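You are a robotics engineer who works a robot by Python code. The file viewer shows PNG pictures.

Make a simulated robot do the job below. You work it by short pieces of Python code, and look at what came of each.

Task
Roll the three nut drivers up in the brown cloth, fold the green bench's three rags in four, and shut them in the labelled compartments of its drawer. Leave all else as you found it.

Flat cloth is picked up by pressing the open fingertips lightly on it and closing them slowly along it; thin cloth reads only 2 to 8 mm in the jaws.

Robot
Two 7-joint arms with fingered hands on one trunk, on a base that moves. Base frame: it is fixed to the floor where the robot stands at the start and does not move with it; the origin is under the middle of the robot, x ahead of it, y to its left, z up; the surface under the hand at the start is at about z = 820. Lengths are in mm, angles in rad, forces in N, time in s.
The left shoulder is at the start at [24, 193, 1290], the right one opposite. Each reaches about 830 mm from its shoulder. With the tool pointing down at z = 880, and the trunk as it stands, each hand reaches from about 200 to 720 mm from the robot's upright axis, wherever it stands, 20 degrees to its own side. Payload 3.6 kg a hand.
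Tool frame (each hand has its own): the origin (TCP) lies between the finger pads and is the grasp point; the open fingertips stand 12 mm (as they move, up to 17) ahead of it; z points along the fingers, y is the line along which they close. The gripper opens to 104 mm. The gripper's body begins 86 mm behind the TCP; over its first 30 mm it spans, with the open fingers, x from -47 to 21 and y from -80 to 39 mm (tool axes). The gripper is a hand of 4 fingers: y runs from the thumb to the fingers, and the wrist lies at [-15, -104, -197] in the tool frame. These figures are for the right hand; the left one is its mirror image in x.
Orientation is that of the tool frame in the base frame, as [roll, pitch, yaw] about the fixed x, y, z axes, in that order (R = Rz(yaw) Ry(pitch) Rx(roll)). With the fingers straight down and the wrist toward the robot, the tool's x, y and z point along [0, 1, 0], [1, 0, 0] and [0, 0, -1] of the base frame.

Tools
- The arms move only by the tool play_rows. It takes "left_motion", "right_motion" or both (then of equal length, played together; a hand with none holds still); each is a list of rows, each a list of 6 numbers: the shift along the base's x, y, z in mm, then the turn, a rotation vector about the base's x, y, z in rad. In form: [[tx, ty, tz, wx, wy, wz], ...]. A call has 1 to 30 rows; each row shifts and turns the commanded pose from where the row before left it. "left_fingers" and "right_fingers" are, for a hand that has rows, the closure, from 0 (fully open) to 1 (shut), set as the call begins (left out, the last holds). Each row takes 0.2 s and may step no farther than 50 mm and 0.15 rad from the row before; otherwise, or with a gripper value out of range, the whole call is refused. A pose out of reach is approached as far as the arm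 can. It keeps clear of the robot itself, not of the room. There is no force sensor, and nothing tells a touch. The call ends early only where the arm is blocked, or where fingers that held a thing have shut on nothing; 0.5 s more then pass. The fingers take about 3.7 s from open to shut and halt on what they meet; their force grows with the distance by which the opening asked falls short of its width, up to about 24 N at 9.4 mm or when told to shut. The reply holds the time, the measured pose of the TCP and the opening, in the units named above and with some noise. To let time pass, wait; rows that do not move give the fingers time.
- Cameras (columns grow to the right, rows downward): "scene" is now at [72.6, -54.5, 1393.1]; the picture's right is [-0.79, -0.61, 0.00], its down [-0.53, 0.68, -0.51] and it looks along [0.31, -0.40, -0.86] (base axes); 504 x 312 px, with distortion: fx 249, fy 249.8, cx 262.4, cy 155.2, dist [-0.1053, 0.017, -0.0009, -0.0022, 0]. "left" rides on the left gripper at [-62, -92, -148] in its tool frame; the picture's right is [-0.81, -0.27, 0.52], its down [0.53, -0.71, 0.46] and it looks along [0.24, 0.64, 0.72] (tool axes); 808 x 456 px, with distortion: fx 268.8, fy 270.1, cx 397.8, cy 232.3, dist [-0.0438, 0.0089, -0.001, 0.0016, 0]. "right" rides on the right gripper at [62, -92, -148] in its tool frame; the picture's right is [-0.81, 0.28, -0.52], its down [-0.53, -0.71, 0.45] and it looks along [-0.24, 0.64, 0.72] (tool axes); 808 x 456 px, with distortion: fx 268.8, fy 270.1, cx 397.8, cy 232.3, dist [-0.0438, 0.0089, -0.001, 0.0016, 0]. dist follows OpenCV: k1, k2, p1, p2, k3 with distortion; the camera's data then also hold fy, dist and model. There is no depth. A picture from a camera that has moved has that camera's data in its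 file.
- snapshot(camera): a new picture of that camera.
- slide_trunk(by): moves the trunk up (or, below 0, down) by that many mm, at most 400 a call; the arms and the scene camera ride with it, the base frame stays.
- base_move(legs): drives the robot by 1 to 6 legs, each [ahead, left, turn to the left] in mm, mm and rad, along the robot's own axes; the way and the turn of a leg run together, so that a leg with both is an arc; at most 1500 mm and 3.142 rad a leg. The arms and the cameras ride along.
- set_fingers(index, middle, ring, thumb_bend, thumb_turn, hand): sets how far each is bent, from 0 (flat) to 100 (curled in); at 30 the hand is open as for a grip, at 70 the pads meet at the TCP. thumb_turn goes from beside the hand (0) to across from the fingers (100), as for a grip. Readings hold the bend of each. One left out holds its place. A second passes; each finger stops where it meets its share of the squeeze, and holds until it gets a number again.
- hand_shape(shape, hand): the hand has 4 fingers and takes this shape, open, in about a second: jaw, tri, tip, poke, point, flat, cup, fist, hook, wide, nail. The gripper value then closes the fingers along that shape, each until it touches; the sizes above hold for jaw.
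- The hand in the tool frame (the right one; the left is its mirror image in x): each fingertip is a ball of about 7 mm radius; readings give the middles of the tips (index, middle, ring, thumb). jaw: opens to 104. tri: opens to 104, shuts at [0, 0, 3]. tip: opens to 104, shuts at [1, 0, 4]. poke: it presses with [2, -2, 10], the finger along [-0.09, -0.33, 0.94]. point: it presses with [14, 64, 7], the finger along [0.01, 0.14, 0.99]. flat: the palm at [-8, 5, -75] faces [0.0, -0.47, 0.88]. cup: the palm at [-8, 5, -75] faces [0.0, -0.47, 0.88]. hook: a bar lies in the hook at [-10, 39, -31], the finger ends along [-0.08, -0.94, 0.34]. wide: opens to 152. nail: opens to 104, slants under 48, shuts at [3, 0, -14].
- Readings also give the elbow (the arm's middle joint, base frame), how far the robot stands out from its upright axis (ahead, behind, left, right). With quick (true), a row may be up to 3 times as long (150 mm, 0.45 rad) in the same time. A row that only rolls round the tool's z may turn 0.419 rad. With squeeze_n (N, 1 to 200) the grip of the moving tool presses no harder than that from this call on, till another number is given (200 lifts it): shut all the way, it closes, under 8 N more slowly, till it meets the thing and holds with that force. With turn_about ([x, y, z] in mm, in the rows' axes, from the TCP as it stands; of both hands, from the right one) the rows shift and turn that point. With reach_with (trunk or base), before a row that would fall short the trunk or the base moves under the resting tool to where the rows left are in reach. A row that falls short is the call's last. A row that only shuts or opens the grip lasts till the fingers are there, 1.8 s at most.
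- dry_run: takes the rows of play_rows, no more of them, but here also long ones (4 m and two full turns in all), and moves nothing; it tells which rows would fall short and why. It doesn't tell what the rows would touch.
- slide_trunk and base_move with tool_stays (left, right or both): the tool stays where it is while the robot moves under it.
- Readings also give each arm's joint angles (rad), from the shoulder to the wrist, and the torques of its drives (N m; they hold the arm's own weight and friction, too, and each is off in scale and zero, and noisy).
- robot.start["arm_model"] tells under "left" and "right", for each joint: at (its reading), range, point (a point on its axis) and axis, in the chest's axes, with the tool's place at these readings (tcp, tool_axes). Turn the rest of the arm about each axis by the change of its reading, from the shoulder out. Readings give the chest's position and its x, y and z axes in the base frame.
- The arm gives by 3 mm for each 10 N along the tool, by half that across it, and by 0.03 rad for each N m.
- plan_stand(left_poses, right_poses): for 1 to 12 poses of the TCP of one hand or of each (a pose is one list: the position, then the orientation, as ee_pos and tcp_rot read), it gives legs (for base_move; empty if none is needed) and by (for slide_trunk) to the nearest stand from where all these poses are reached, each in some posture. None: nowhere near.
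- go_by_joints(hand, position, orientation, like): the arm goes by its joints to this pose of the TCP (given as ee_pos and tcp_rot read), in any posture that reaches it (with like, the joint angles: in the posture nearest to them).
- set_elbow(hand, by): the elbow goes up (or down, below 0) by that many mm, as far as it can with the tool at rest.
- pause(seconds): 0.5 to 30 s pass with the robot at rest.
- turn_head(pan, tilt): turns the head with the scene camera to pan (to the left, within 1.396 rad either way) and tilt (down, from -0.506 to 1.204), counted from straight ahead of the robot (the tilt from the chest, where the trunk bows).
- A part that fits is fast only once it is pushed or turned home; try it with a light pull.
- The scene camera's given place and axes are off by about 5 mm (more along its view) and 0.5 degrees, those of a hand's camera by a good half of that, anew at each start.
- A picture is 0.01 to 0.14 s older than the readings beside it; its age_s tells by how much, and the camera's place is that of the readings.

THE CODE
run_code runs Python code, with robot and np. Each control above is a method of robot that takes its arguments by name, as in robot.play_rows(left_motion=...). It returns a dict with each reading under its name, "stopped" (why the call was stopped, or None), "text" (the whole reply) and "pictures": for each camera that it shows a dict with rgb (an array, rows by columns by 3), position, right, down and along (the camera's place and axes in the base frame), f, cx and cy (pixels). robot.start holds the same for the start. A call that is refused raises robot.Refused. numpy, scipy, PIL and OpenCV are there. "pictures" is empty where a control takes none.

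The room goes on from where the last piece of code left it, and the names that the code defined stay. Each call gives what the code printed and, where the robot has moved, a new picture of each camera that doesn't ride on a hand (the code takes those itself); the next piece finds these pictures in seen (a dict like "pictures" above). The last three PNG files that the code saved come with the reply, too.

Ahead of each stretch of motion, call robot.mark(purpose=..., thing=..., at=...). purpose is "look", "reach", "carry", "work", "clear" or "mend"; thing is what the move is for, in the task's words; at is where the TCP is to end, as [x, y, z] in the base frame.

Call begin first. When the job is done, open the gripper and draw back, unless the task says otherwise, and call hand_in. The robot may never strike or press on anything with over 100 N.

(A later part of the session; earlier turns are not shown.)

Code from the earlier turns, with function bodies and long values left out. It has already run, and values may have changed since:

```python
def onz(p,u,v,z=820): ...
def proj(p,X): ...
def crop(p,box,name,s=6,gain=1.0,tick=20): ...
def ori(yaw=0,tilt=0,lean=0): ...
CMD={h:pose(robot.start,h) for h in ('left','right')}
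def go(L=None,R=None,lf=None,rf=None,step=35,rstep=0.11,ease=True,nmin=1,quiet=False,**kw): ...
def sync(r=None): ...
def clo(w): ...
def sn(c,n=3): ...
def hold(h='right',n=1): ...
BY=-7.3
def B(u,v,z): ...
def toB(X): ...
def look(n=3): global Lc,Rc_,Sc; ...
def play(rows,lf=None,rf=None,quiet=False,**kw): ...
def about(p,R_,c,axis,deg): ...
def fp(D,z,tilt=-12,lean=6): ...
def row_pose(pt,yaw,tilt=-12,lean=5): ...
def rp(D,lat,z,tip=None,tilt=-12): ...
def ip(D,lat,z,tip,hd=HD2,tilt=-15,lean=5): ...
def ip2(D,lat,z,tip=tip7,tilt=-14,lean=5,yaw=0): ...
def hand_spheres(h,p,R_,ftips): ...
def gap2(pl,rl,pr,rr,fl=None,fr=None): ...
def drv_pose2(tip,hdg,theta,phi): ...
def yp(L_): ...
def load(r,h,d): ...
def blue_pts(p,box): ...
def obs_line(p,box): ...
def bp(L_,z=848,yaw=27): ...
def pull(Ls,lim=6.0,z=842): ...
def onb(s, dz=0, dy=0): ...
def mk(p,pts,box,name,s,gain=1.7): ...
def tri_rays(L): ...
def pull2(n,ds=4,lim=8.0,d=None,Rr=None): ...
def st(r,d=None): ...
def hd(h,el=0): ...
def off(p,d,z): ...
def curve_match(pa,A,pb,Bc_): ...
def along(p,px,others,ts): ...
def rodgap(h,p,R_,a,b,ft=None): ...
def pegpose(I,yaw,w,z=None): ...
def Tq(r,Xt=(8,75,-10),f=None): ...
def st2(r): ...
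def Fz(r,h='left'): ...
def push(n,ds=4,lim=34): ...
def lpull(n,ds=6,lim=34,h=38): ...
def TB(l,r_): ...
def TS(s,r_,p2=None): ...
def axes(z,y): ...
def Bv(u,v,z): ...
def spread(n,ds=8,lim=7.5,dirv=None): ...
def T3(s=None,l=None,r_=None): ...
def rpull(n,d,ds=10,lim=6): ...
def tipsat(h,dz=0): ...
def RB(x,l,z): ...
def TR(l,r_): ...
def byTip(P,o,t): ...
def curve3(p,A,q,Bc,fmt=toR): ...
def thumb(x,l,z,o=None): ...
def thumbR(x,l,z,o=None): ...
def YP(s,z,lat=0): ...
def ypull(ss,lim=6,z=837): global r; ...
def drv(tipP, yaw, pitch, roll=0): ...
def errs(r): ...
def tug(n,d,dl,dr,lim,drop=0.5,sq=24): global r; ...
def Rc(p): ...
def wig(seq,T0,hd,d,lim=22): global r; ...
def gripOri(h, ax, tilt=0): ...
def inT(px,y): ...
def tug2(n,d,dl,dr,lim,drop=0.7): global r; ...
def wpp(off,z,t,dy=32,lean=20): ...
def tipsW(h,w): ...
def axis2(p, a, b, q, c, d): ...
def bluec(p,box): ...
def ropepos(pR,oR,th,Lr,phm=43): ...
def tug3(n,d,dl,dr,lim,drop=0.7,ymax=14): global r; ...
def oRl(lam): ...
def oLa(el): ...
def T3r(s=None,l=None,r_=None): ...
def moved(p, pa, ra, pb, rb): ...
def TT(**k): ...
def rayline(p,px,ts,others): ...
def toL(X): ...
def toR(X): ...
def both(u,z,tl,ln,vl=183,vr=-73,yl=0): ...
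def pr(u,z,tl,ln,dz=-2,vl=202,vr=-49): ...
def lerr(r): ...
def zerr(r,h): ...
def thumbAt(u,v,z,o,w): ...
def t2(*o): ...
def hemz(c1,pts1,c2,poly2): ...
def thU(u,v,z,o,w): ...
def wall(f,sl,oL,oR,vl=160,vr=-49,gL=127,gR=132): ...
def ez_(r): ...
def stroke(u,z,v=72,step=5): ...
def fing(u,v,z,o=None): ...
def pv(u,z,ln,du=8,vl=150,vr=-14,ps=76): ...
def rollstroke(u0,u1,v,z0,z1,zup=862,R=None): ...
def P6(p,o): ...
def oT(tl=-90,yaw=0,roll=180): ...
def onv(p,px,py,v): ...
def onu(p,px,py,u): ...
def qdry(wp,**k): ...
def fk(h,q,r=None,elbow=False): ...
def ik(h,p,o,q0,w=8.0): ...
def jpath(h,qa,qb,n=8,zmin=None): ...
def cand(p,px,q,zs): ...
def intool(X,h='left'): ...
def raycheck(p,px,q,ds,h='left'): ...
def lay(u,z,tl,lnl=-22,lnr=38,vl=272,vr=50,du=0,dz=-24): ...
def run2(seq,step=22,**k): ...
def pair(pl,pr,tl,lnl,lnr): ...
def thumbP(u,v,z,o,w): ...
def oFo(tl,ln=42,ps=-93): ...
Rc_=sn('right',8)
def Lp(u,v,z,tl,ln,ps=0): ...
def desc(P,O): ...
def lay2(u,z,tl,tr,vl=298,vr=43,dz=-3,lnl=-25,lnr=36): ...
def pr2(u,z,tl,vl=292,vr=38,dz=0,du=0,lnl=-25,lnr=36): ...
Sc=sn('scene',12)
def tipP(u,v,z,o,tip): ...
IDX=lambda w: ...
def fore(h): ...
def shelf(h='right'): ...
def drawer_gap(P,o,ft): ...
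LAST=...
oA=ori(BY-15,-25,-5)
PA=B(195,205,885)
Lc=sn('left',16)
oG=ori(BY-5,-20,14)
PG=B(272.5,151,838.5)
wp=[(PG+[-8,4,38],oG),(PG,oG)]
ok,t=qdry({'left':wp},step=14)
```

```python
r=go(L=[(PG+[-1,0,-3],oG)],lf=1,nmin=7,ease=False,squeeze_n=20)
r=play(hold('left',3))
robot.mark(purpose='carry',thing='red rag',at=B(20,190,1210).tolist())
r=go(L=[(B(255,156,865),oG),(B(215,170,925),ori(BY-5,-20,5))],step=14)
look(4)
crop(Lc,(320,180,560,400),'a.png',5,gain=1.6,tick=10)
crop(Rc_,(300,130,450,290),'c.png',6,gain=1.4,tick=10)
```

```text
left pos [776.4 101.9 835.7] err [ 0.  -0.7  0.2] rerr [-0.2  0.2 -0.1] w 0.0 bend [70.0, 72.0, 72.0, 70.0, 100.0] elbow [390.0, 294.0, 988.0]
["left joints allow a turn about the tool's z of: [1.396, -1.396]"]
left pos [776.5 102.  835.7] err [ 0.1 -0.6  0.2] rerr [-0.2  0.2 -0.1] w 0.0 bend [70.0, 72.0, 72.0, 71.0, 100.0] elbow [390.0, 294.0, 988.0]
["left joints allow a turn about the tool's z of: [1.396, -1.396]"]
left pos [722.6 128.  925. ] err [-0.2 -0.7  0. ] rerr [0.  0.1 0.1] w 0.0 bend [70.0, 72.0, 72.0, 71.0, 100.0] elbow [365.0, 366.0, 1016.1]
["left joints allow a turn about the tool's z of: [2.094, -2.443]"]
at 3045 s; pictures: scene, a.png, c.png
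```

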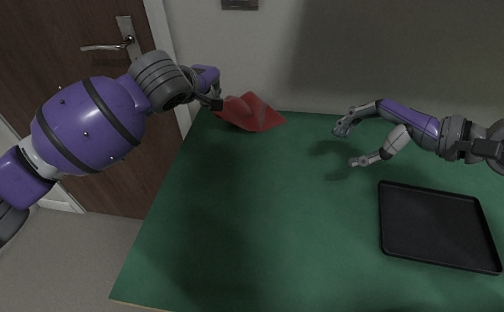

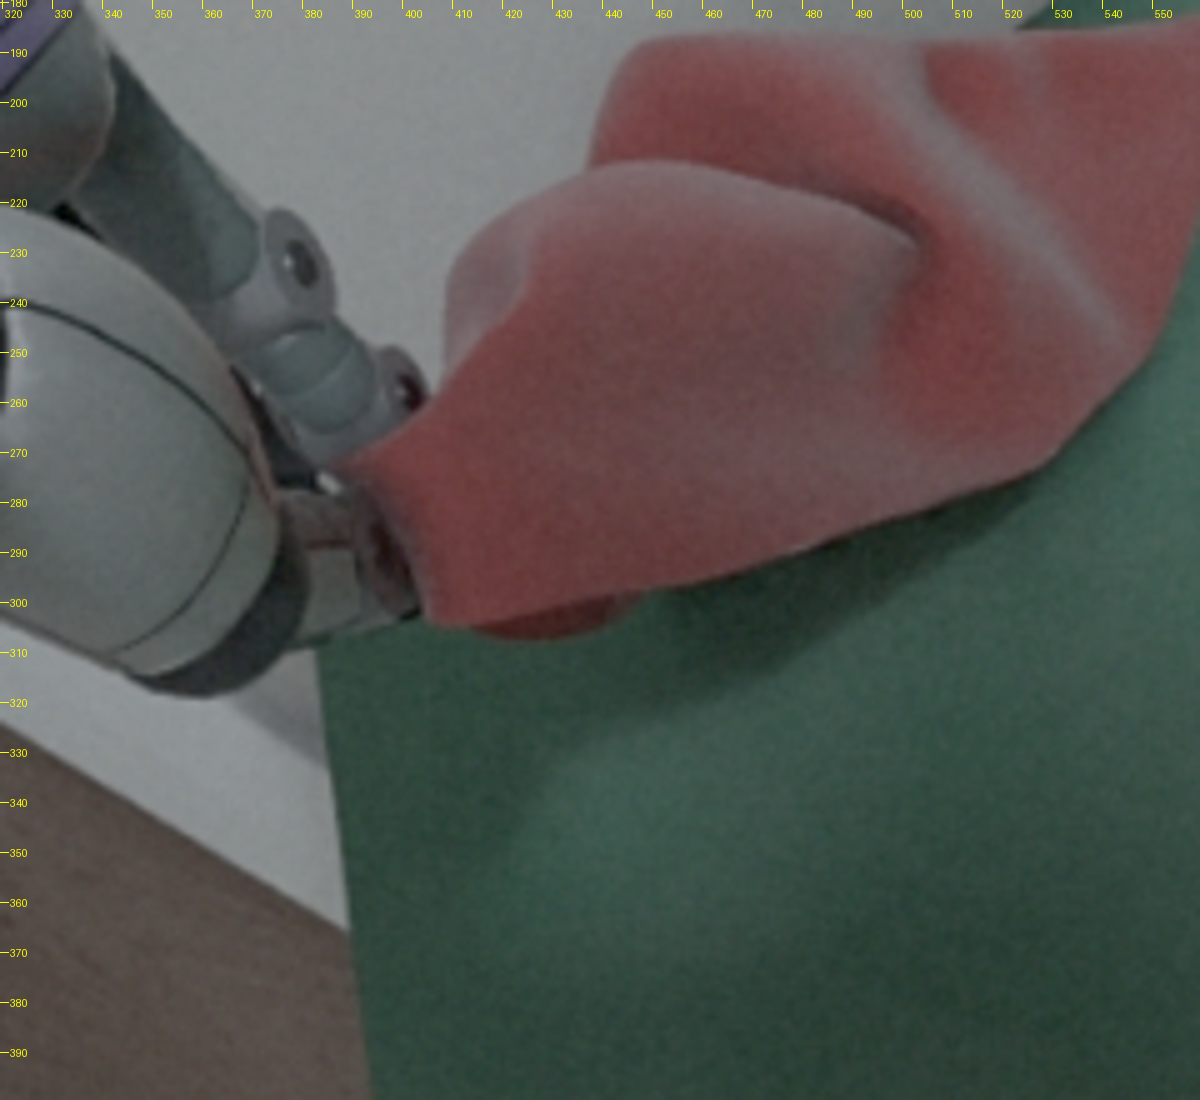

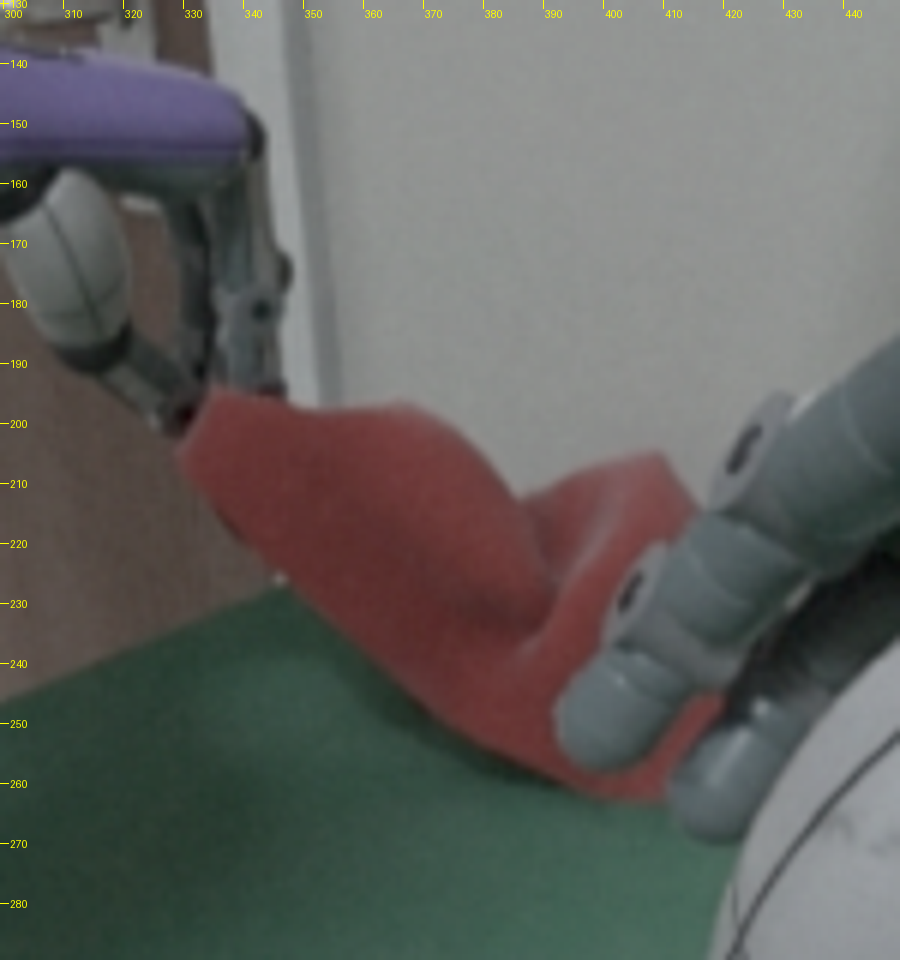

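```python
oU=ori(BY,-15,-25)
wp=[(B(140,180,1010),ori(BY-3,-18,-10)),(B(55,185,1080),oU)]
ok,t=qdry({'left':wp},step=25); print(ok,t)
if ok:
    r=go(L=wp,step=25)
    r=robot.slide_trunk(by=140,tool_stays='right'); LAST=r; sync(r); print(r['stopped'],r['chest position'],desc(*CMD['left']),desc(*CMD['right']))
    r=robot.turn_head(pan=0.0,tilt=0.9); LAST=r
    look(5)
    crop(Sc,(100,0,330,230),'b.png',5,gain=1.3)
    crop(Rc_,(180,20,520,340),'c.png',4,gain=1.4)
    crop(Lc,(250,200,600,456),'a.png',3,gain=1.5)
```

```text
True every row is in reach
left pos [ 565.6  163.3 1079.7] err [-0.4 -0.6 -0.3] rerr [0.2 0.1 0.1] w 0.0 bend [70.0, 72.0, 72.0, 71.0, 100.0] elbow [269.0, 470.0, 1081.0]
["left joints allow a turn about the tool's z of: [3.491, -2.269]"]
None [63.8, 0.9, 1287.6] (array([  55.,  184., 1219.]), array([ -0., -15., -25.])) (array([  70., -110.,  964.]), array([ 25., -20.,  40.]))
at 3054 s; pictures: scene, b.png, c.png, a.png
```

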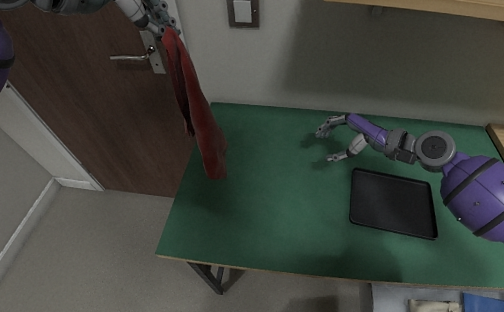

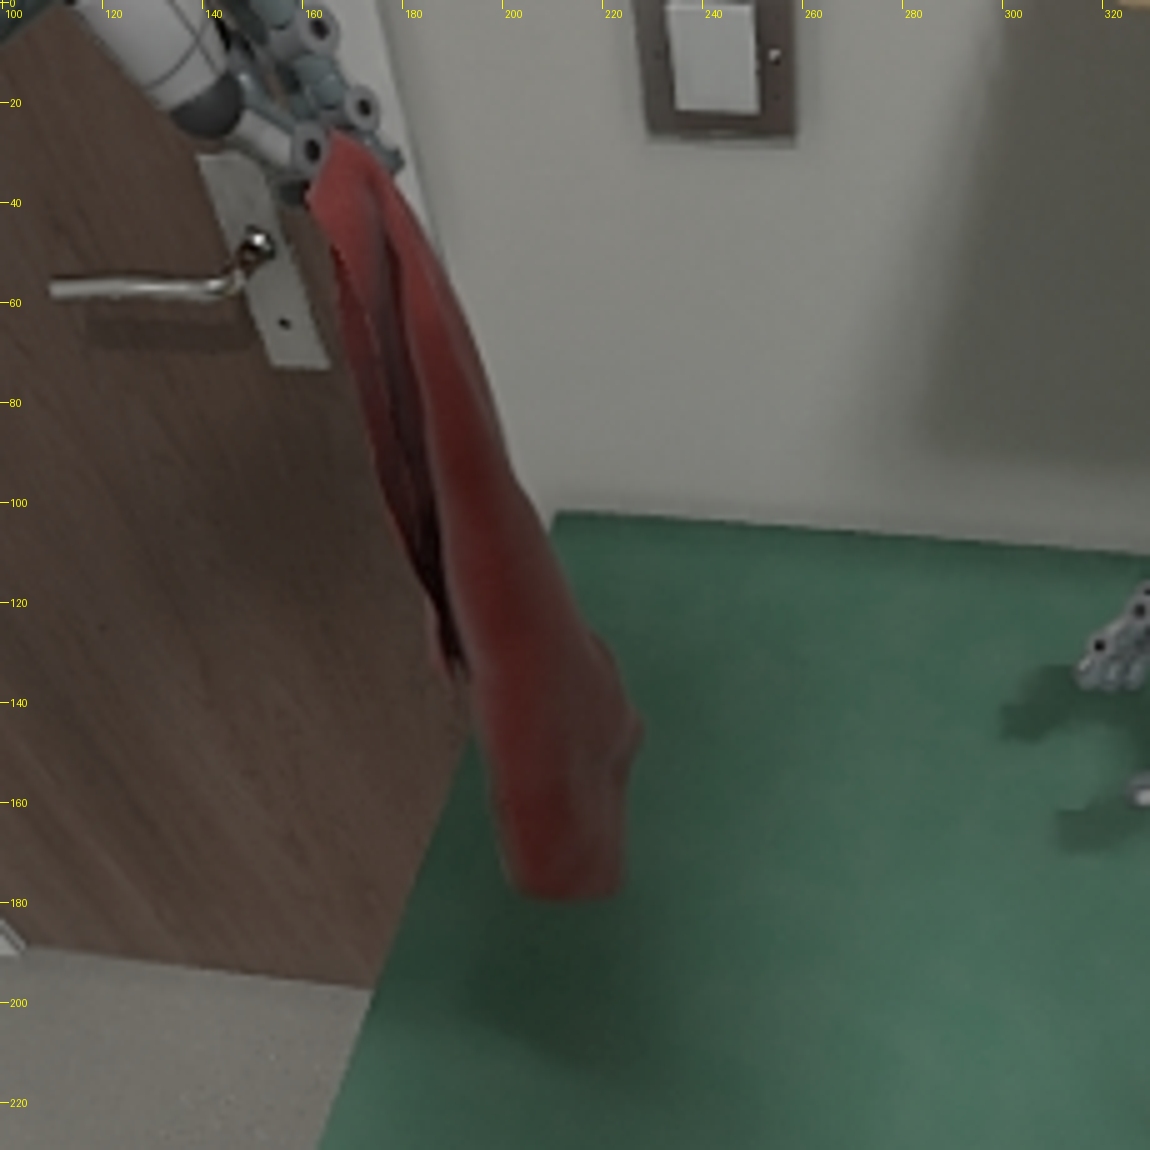

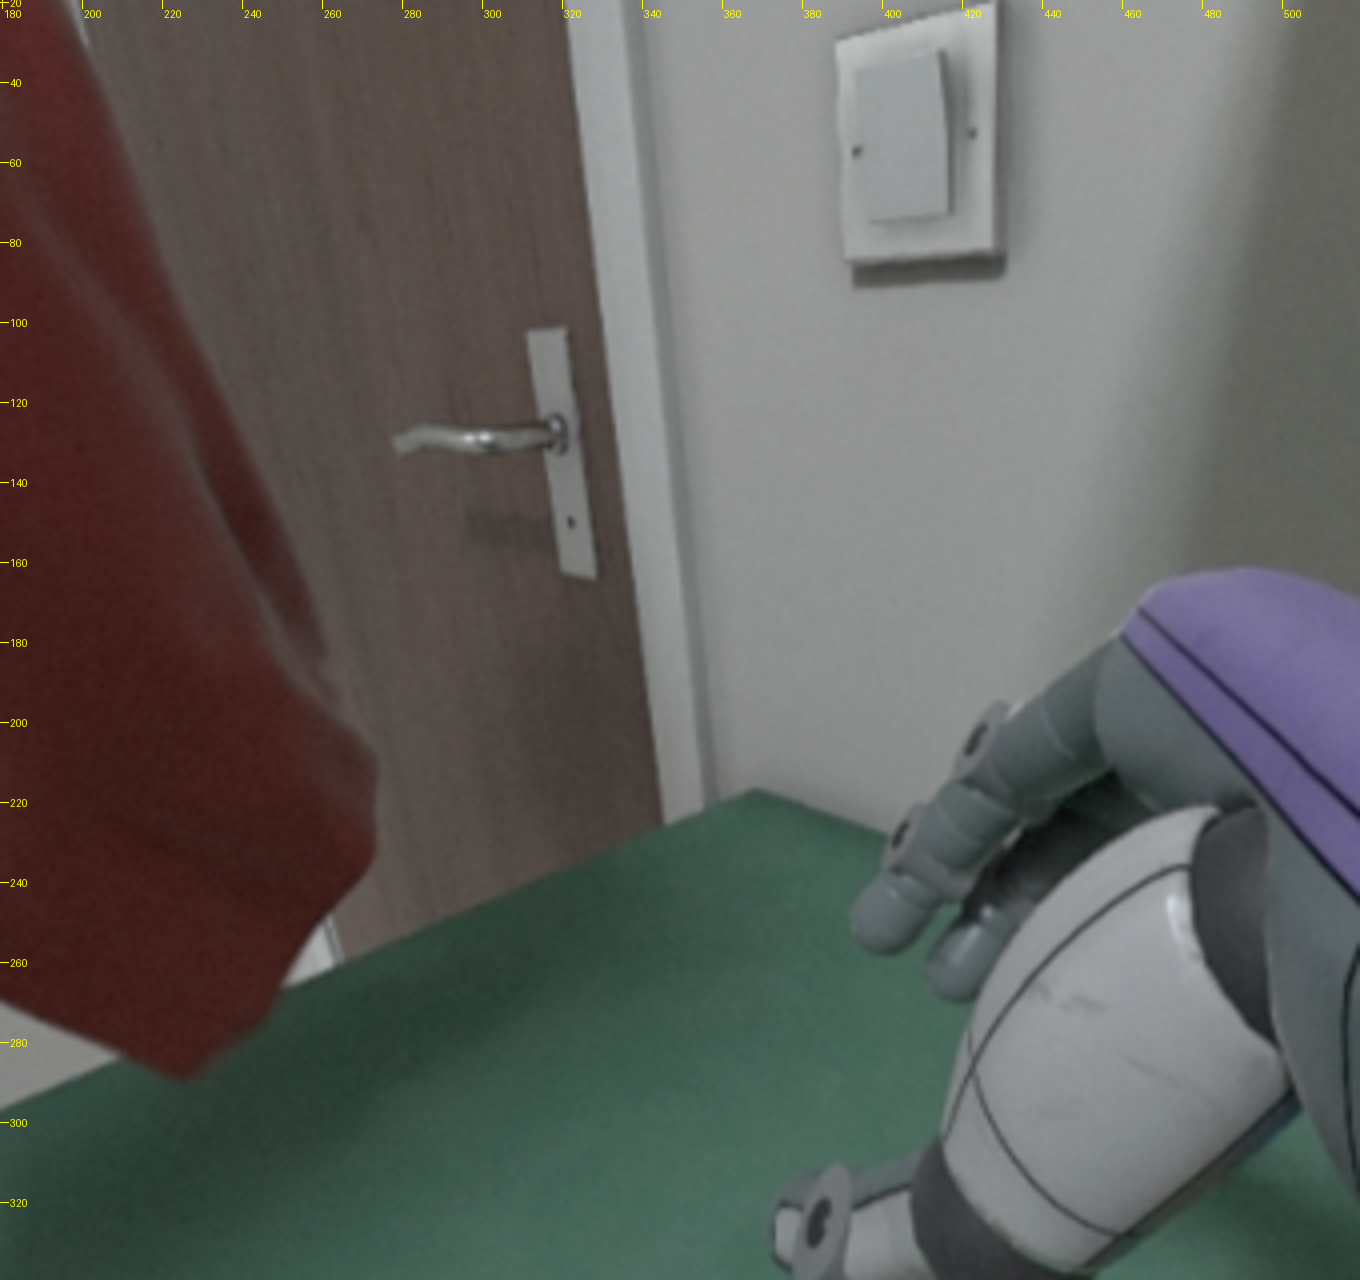

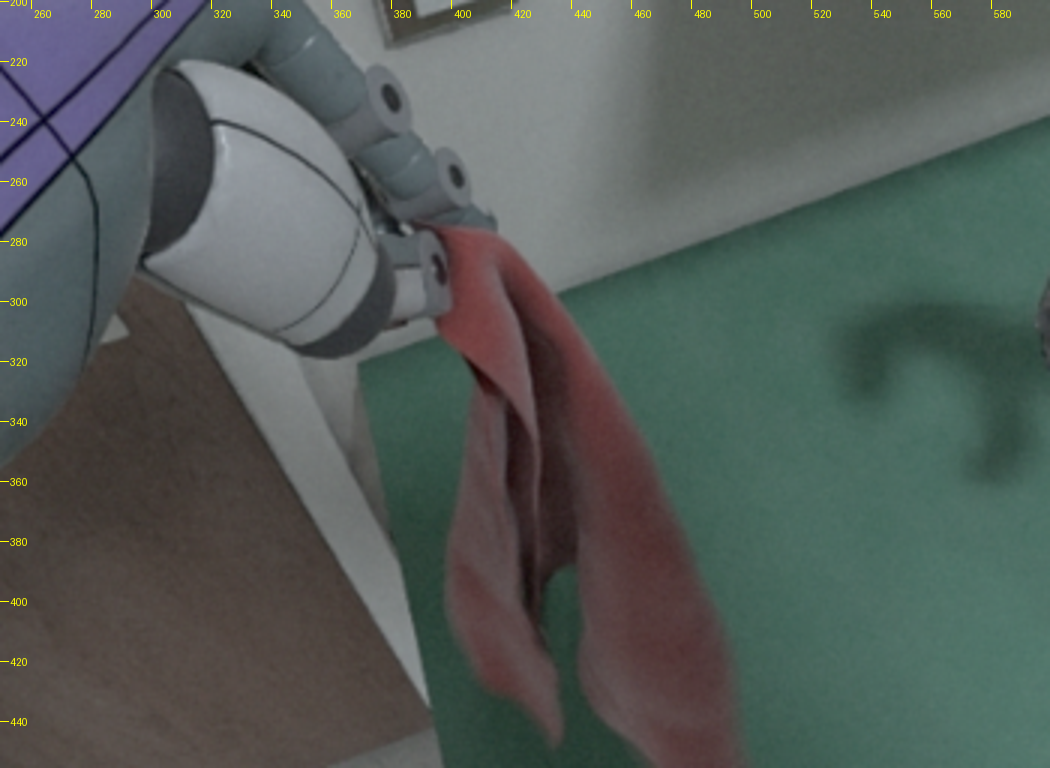

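```python
look(8)
crop(Rc_,(0,0,330,330),'c.png',4,gain=1.6)
crop(Sc,(160,90,240,190),'b.png',11,gain=1.7,tick=10)
crop(Lc,(380,270,520,456),'a.png',6,gain=1.7,tick=10)
G=CMD['left'][0]
for n,a,b in [('tip',(Lc,(435,448)),(Sc,(190,136))),('low',(Rc_,(226,290)),(Sc,(221,179)))]:
    X,e=t2(a,b); print(n,X,e,np.linalg.norm(B(*X)-G).round())
```

```text
tip [  21.  189. 1003.] [3.8 3.8] 219.0
low [  4. 130. 872.] [1.4 1.4] 355.0
at 3054 s; pictures: c.png, b.png, a.png
```

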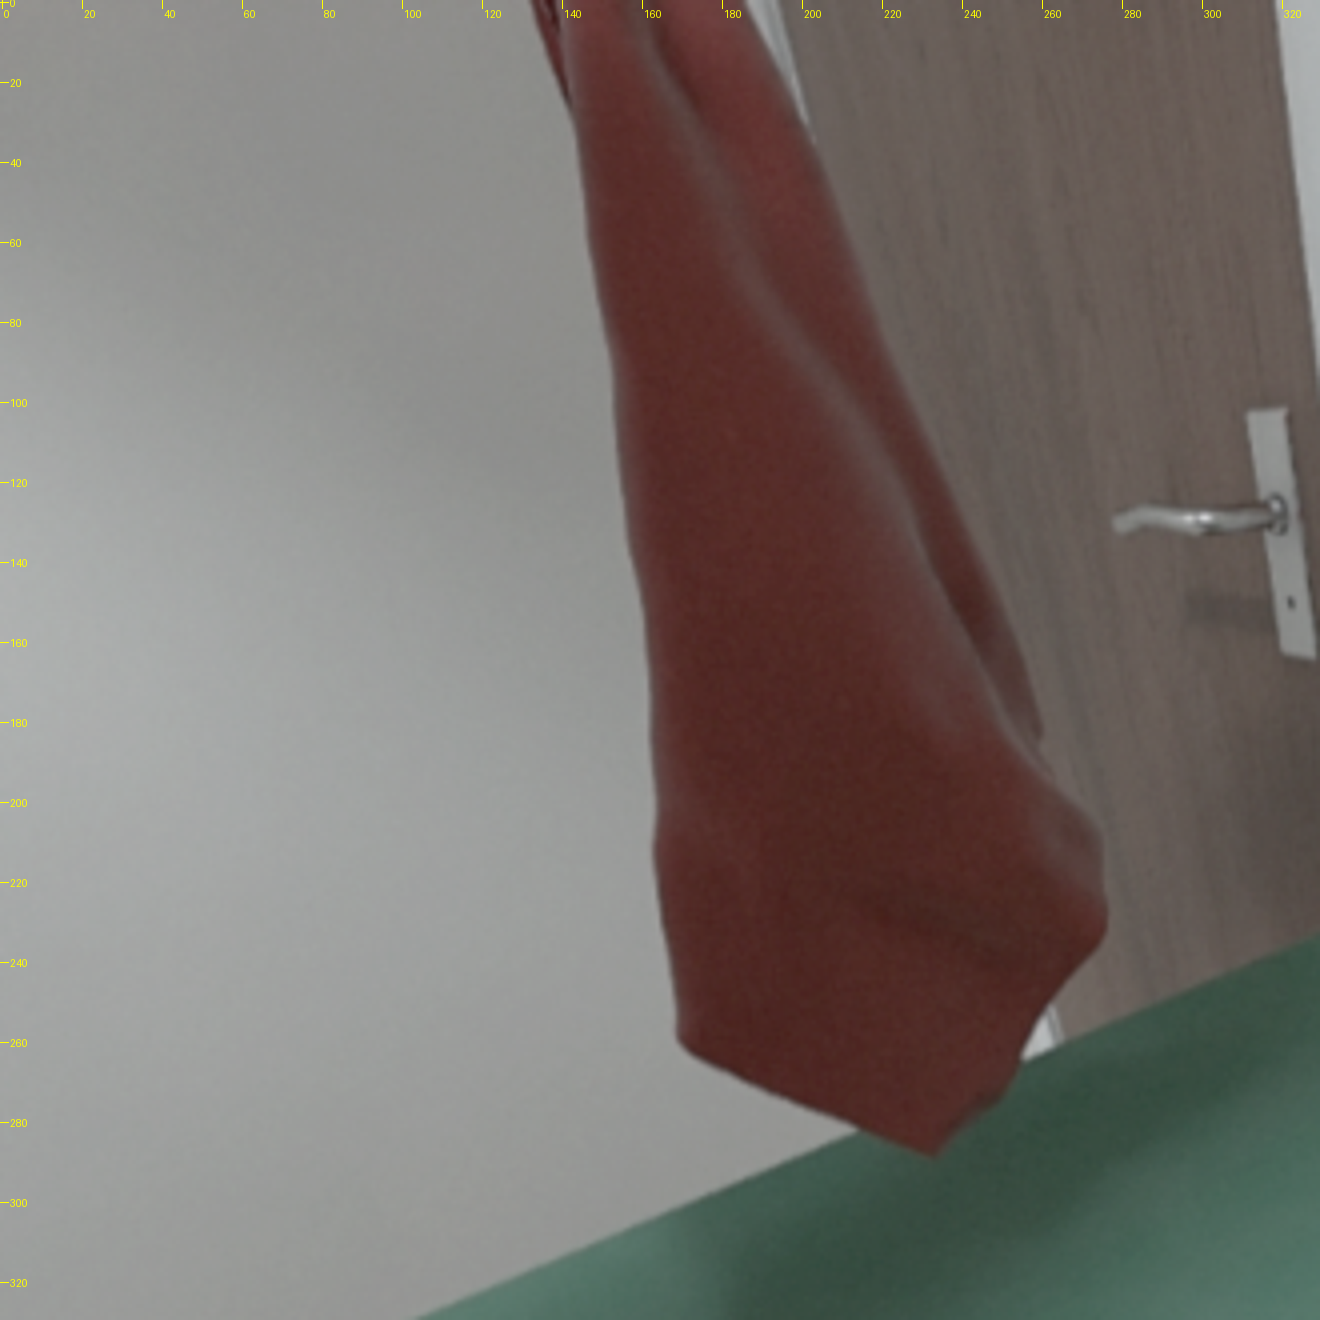

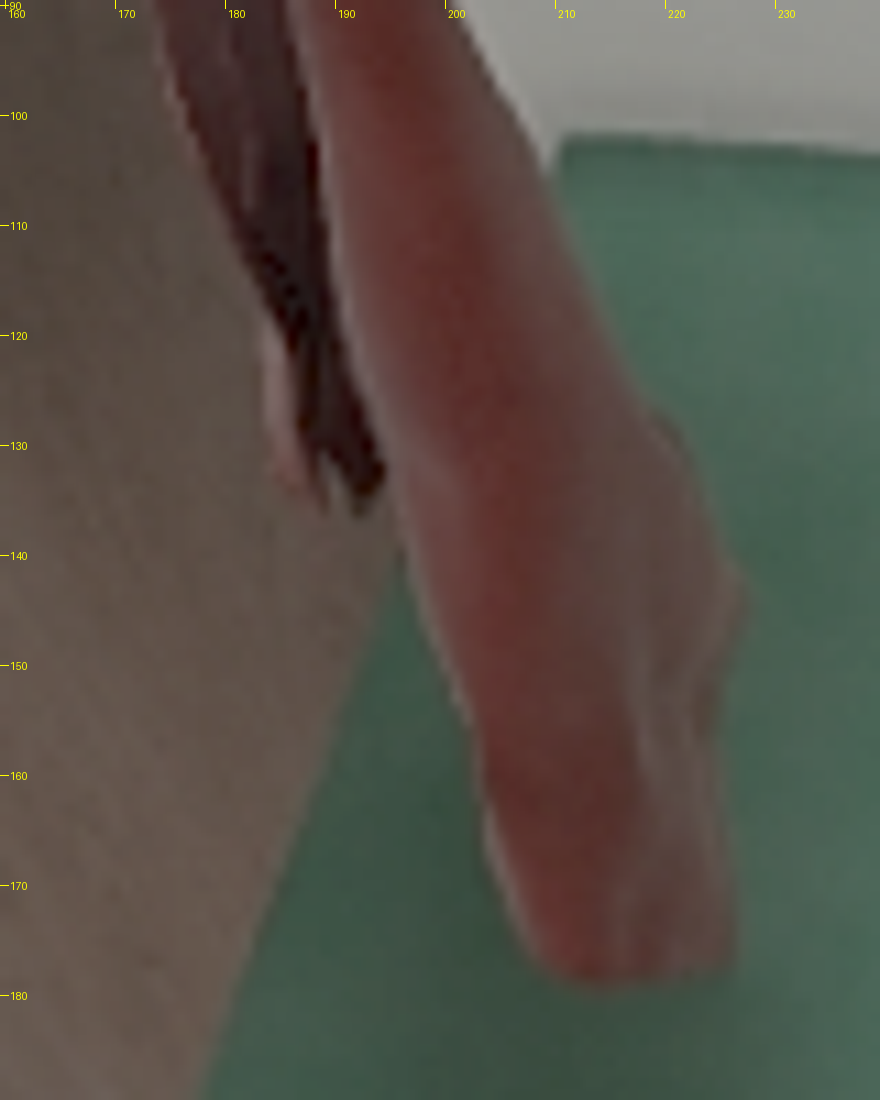

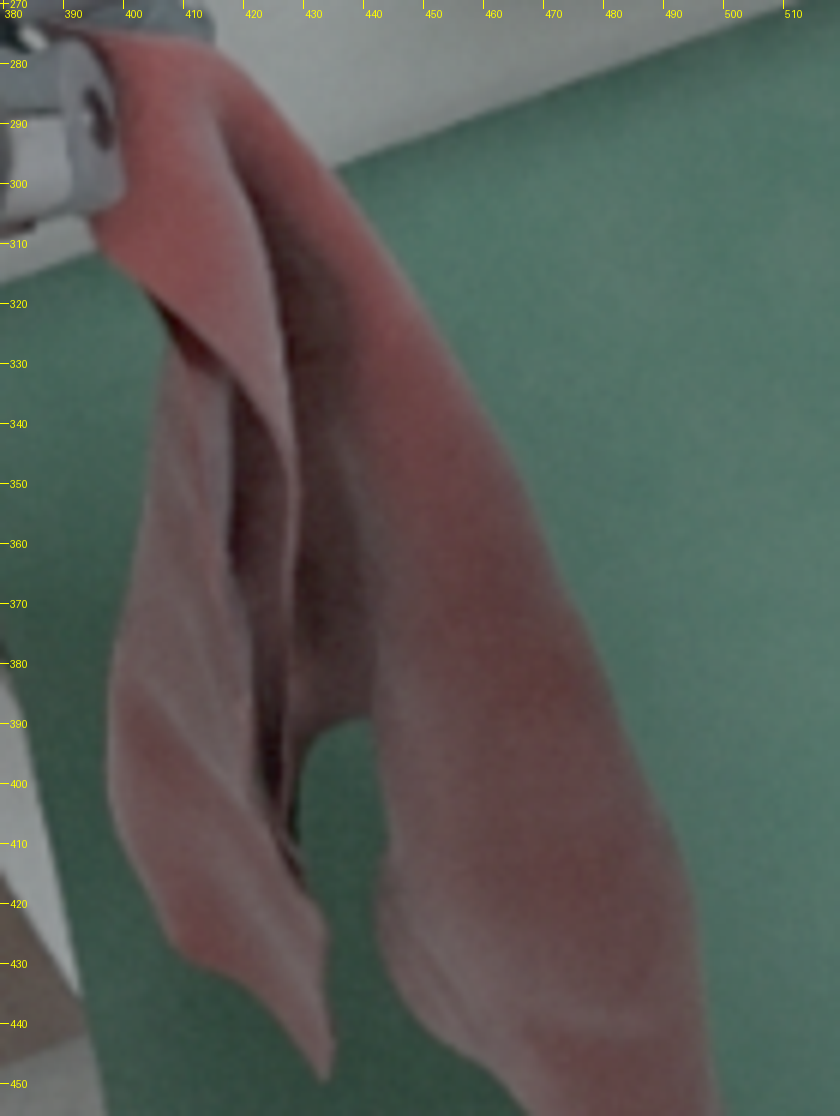

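```python
r=robot.pause(seconds=1.5); LAST=r
look(8)
crop(Rc_,(130,150,310,310),'c.png',5,gain=1.6,tick=10)
crop(Sc,(190,120,240,190),'b.png',13,gain=1.7,tick=10)
```

```text
at 3056 s; pictures: scene, c.png, b.png
```

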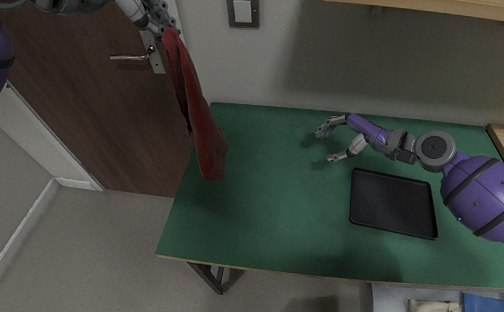

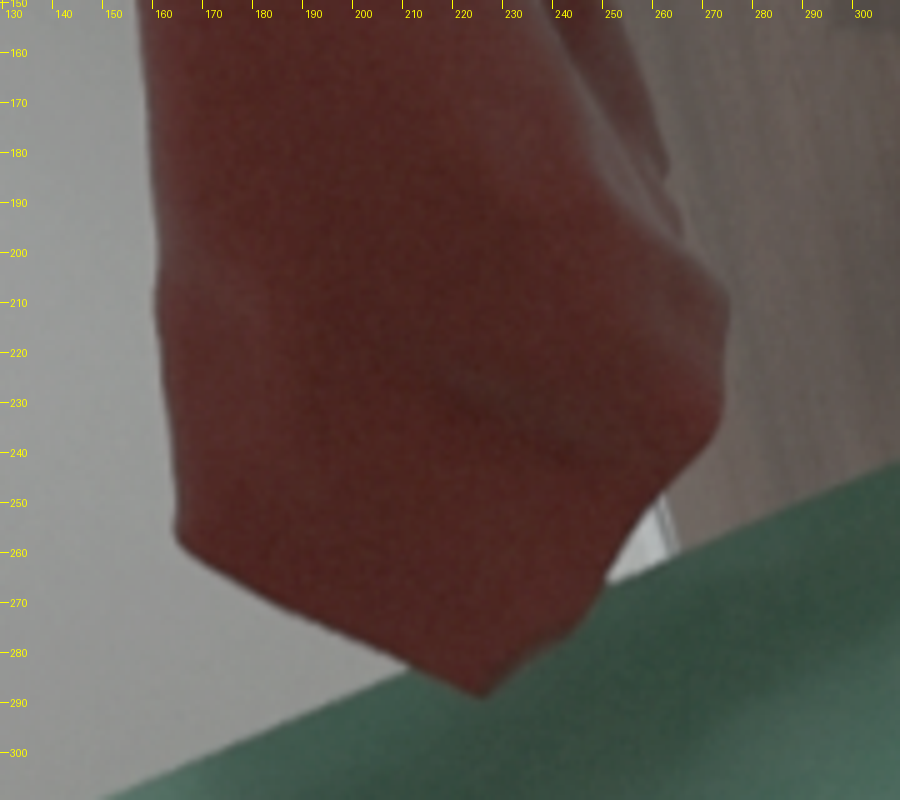

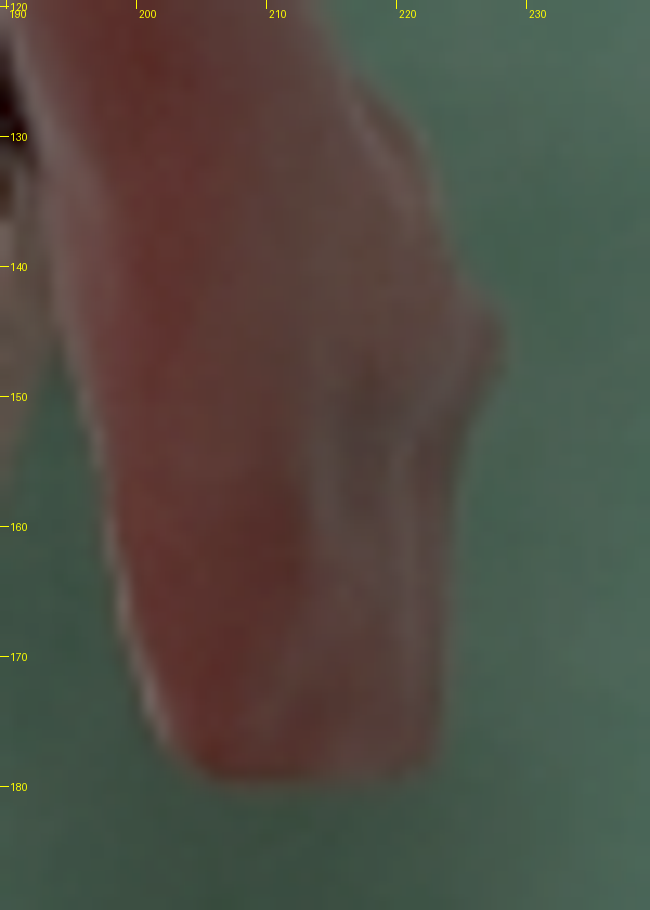

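```python
for n,a,b in [('corner',(226,289.5),(222.5,178.5)),('near fold',(166,259),(204,178.5)),('far',(273.5,232),(228.5,146))]:
    X,e=t2((Rc_,a),(Sc,b)); print(n,X,e,np.linalg.norm(B(*X)-G).round())
for px in [(245,275),(258,253),(196,276)]:
    print(px); 
    for v in (120,130,140,150): X=onv(Rc_,*px,v); print('  ',np.round(X),proj(Sc,B(*X)).round(1))
print(np.round(LAST['left_joint angles'],2),np.round(LAST['right_joint angles'],2))
for P,ps,tl,ln in [((55,150,1255),-65,-15,-15),((55,150,1255),-75,-20,-10),((70,170,1260),-70,-25,-20)]:
    print(P,ps,qdry({'left':[(B(*P),ori(BY+ps,tl,ln))]},step=20,rstep=0.08))
```

```text
corner [  4. 126. 875.] [1.5 1.5] 352.0
near fold [-36. 152. 929.] [2.2 2.2] 306.0
far [ 73. 120. 926.] [2.4 2.4] 300.0
(245, 275)
   [ 27. 120. 886.] [226.3 169.4]
   [ 29. 130. 880.] [222.9 169.6]
   [ 31. 140. 874.] [219.7 169.9]
   [ 33. 150. 868.] [216.4 170.1]
(258, 253)
   [ 50. 120. 908.] [227.3 157. ]
   [ 52. 130. 903.] [223.9 157. ]
   [ 55. 140. 898.] [220.6 157.1]
   [ 57. 150. 892.] [217.4 157.1]
(196, 276)
   [-20. 120. 910.] [220.5 179.9]
   [-20. 130. 905.] [216.8 180.3]
   [-19. 140. 900.] [213.1 180.8]
   [-19. 150. 895.] [209.5 181.3]
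[ 1.23  0.95 -0.54  2.02  1.19 -1.23  0.78] [ 0.6   0.87 -0.59  1.7   1.74 -0.54 -0.22]
(55, 150, 1255) -65 (True, 'every row is in reach')
(55, 150, 1255) -75 (True, 'every row is in reach')
(70, 170, 1260) -70 (True, 'every row is in reach')
at 3056 s; pictures: scene
```

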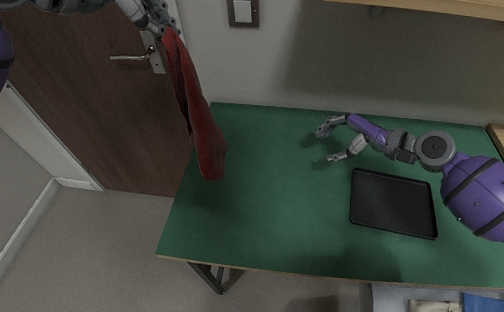

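```python
for P,ps,tl,ln in [((110,80,1235),60,-15,-25),((110,80,1235),80,-15,-25),((110,80,1235),100,-10,-35),((110,80,1235),90,0,-45),((110,80,1235),120,0,-45),((110,80,1235),110,-10,-25)]:
    o=ori(BY+ps,tl,ln)
    print(P,ps,tl,ln,toB(B(*P)+o.apply([15,-104,-197])).round(),qdry({'left':[(B(*P),o)]},step=20,rstep=0.08))
```

```text
(110, 80, 1235) 60 -15 -25 [ -46.    3. 1374.] (True, 'every row is in reach')
(110, 80, 1235) 80 -15 -25 [ -11.  -46. 1374.] (True, 'every row is in reach')
(110, 80, 1235) 100 -10 -35 [   9.  -69. 1367.] (True, 'every row is in reach')
(110, 80, 1235) 90 0 -45 [ -40.  -24. 1364.] (True, 'every row is in reach')
(110, 80, 1235) 120 0 -45 [  32.  -85. 1364.] (False, 'left hand would fall short: row 25, 26, 27, 28, 29 (row 25: joint 2, 6 at its end (1 is at the shoulder); short by 4.0 mm and 0.052 rad; another posture of the arm reaches the last pose; with reach_wi')
(110, 80, 1235) 110 -10 -25 [  64.  -77. 1387.] (True, 'every row is in reach')
at 3056 s; pictures: scene
```

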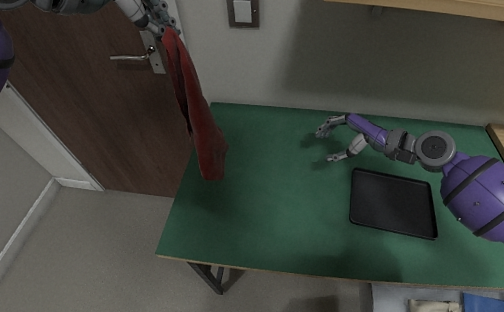

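```python
oLh=ori(BY+100,-10,-30); PLh=B(95,180,1228)
oRp=ori(BY-18,-10,60); PRp=B(25,10,1000)
print(toB(PLh+oLh.apply([15,-104,-197])).round(),toB(PRp+oRp.apply([-15,-104,-197])).round())
ok,t=qdry({'left':[(PLh,oLh)],'right':[(PRp,oRp)]},step=20,rstep=0.07); print(ok,t)
if ok:
    robot.mark(purpose='reach',thing='red rag',at=B(80,150,1000).tolist())
    r=go(L=[(PLh,oLh)],R=[(PRp,oRp)],step=20,rstep=0.07,rf=clo(34))
    print(np.round(LAST['left_joint angles'],2),np.round(LAST['right_joint angles'],2),shelf('left').min())
    r=robot.pause(seconds=2); LAST=r
    look(6)
    crop(Sc,(130,0,330,200),'b.png',5,gain=1.4)
    crop(Rc_,(200,60,520,400),'c.png',4,gain=1.6)
    crop(Lc,(330,240,560,456),'a.png',4,gain=1.6)
```

```text
[   8.   32. 1371.] [-142. -123. 1066.]
True every row is in reach
left pos [ 605.1  154.9 1228.5] err [0.1 1.  0.5] rerr [ 0.5 -0.4  0. ] w 0.0 bend [70.0, 71.0, 72.0, 72.0, 100.0] elbow [362.0, 270.0, 1402.0]
right pos [ 513.4   -5.6 1001.7] err [-0.6  0.3  1.7] rerr [-0.2 -0.1 -0.4] w 33.9 bend [57.0, 57.0, 57.0, 57.0, 100.0] elbow [81.0, -228.0, 972.0]
["left joints allow a turn about the tool's z of: [2.443, -0.175]", "right joints allow a turn about the tool's z of: [0.175, -5.411]"]
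[ 2.25  0.34 -1.88  1.6   1.2  -2.02  2.8 ] [ 0.15  0.15 -0.37  2.15  0.   -0.73  1.2 ] 108.0
at 3065 s; pictures: scene, b.png, c.png, a.png
```

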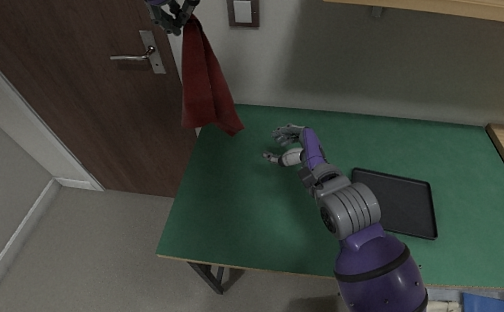

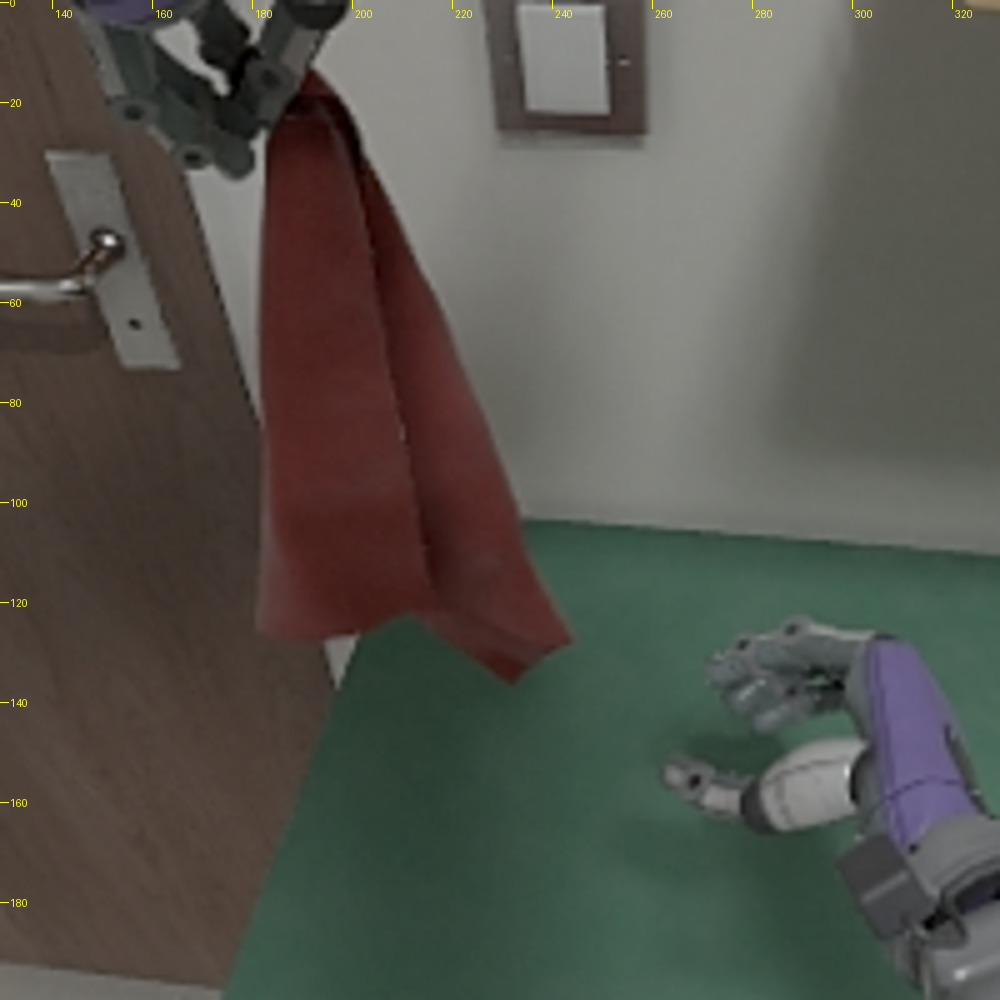

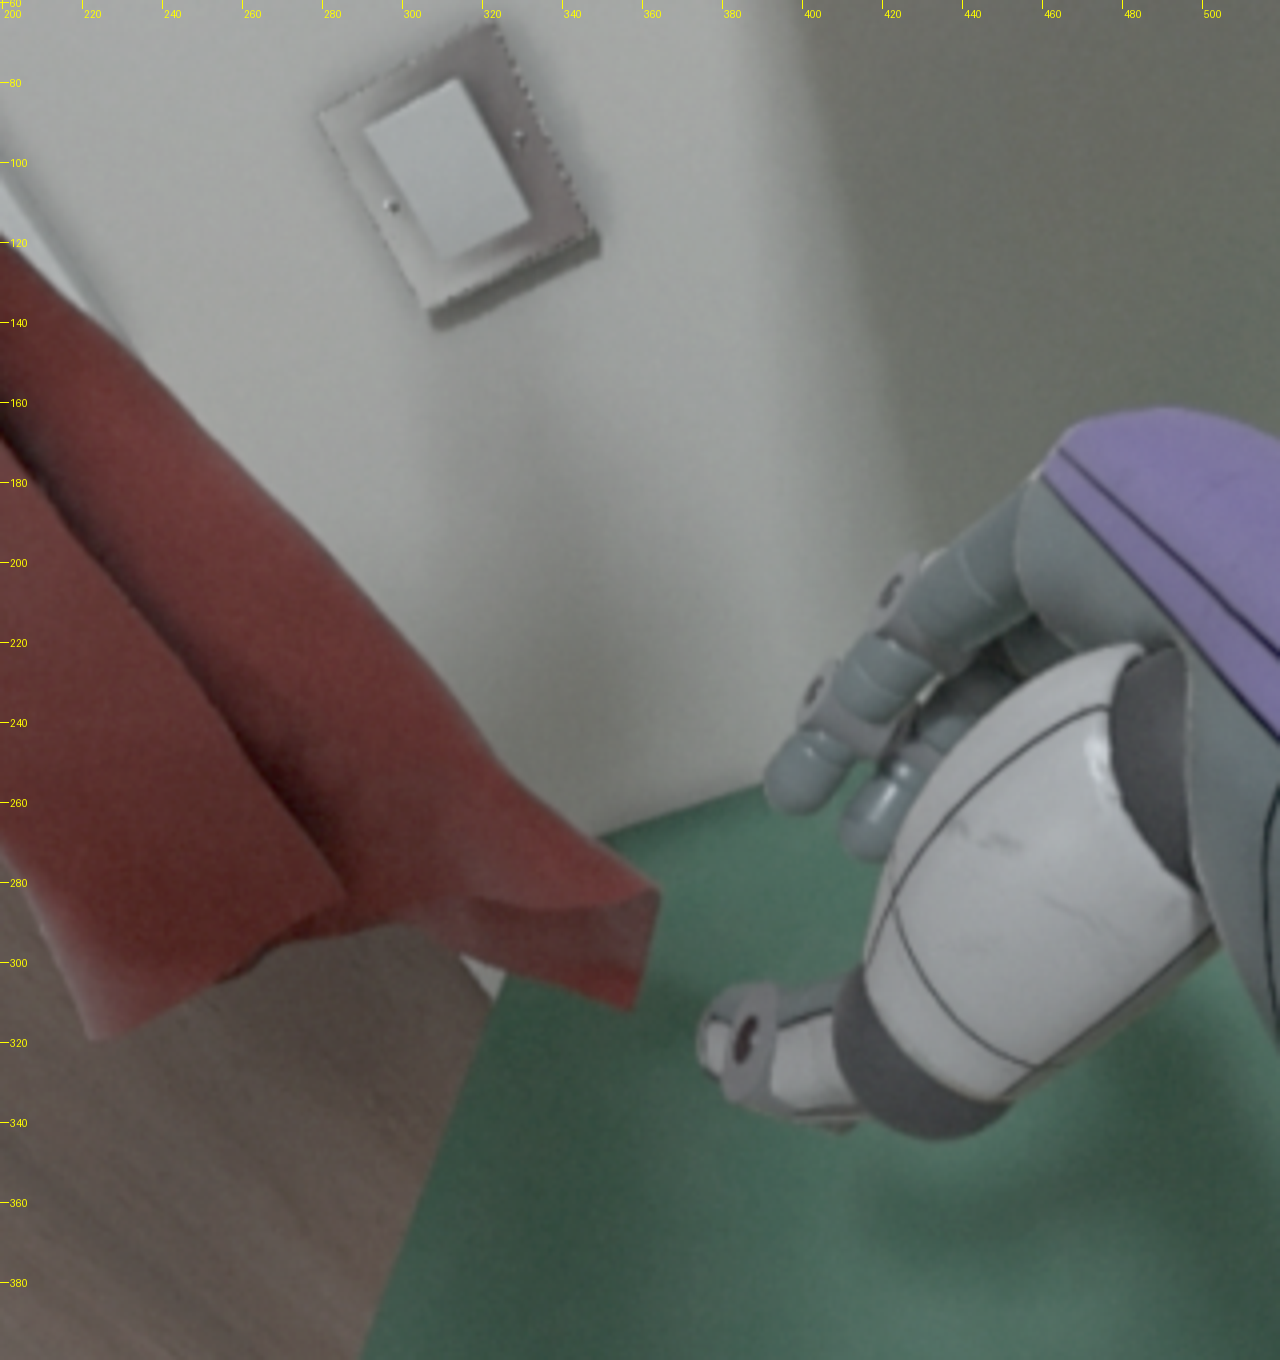

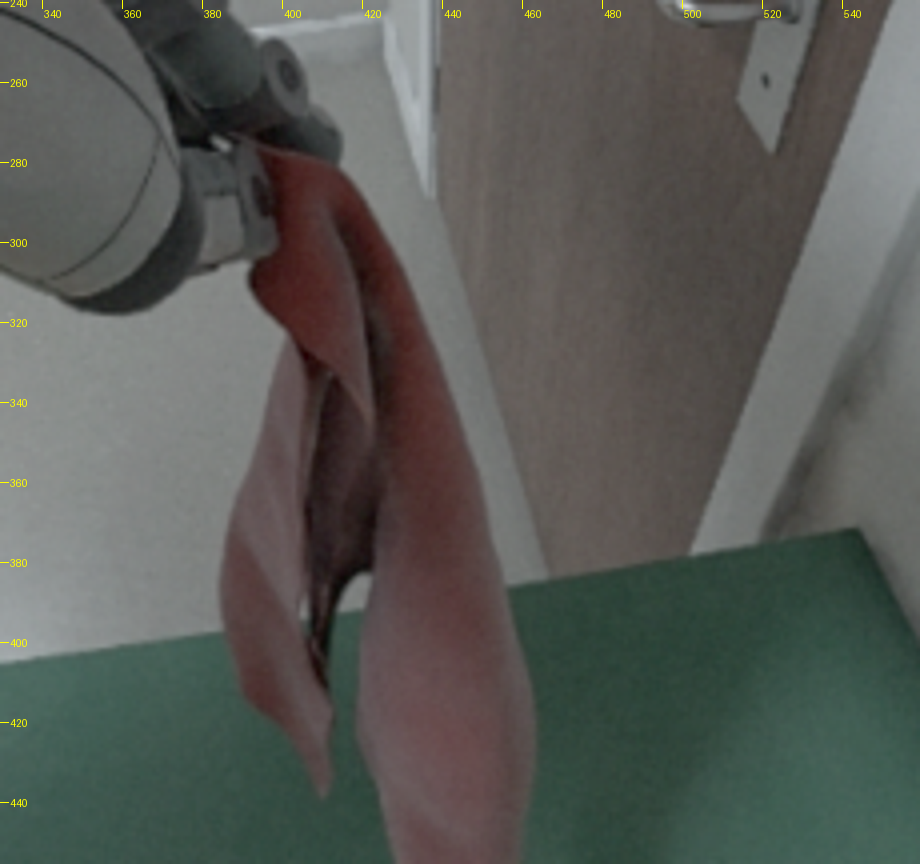

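```python
G=CMD['left'][0]
for n,obs in [('D',[(Rc_,(285.5,283.5)),(Lc,(410,439))]),('D2',[(Rc_,(285.5,283.5)),(Sc,(216,118))]),('F',[(Rc_,(224,319)),(Sc,(182,126))]),('E',[(Rc_,(358,312)),(Sc,(232,136.5))]),('fold',[(Rc_,(364,282)),(Sc,(244.5,127.5))]),('C?',[(Rc_,(254,305)),(Lc,(410,412))]),('arch',[(Rc_,(308,288)),(Lc,(420,383))])]:
    X,e=t2(*obs); print(n,X,e,np.linalg.norm(B(*X)-G).round(),'L',proj(Lc,B(*X)).round(),'S',proj(Sc,B(*X)).round())
crop(Rc_,(200,220,340,330),'c.png',9,gain=2.0,tick=10)
crop(Lc,(370,330,450,456),'a.png',9,gain=1.8,tick=10)
crop(Sc,(175,90,250,145),'b.png',14,gain=1.8,tick=10)
```

```text
D [ 87. 148. 991.] [0.7 0.7] 239.0 L [409. 439.] S [215. 122.]
D2 [ 93. 150. 992.] [4.3 4.3] 238.0 L [414. 436.] S [215. 119.]
F [ 67. 226. 985.] [1.2 1.2] 249.0 L [388. 376.] S [182. 127.]
E [142. 131. 881.] [1.4 1.4] 354.0 L [455. 470.] S [232. 137.]
fold [125.  89. 939.] [1.6 1.6] 304.0 L [452. 508.] S [244. 128.]
C? [ 85. 187. 981.] [9.7 9.7] 247.0 L [404. 406.] S [200. 124.]
arch [125. 197. 952.] [28.9 28.9] 278.0 L [433. 402.] S [203. 121.]
at 3065 s; pictures: c.png, a.png, b.png
```

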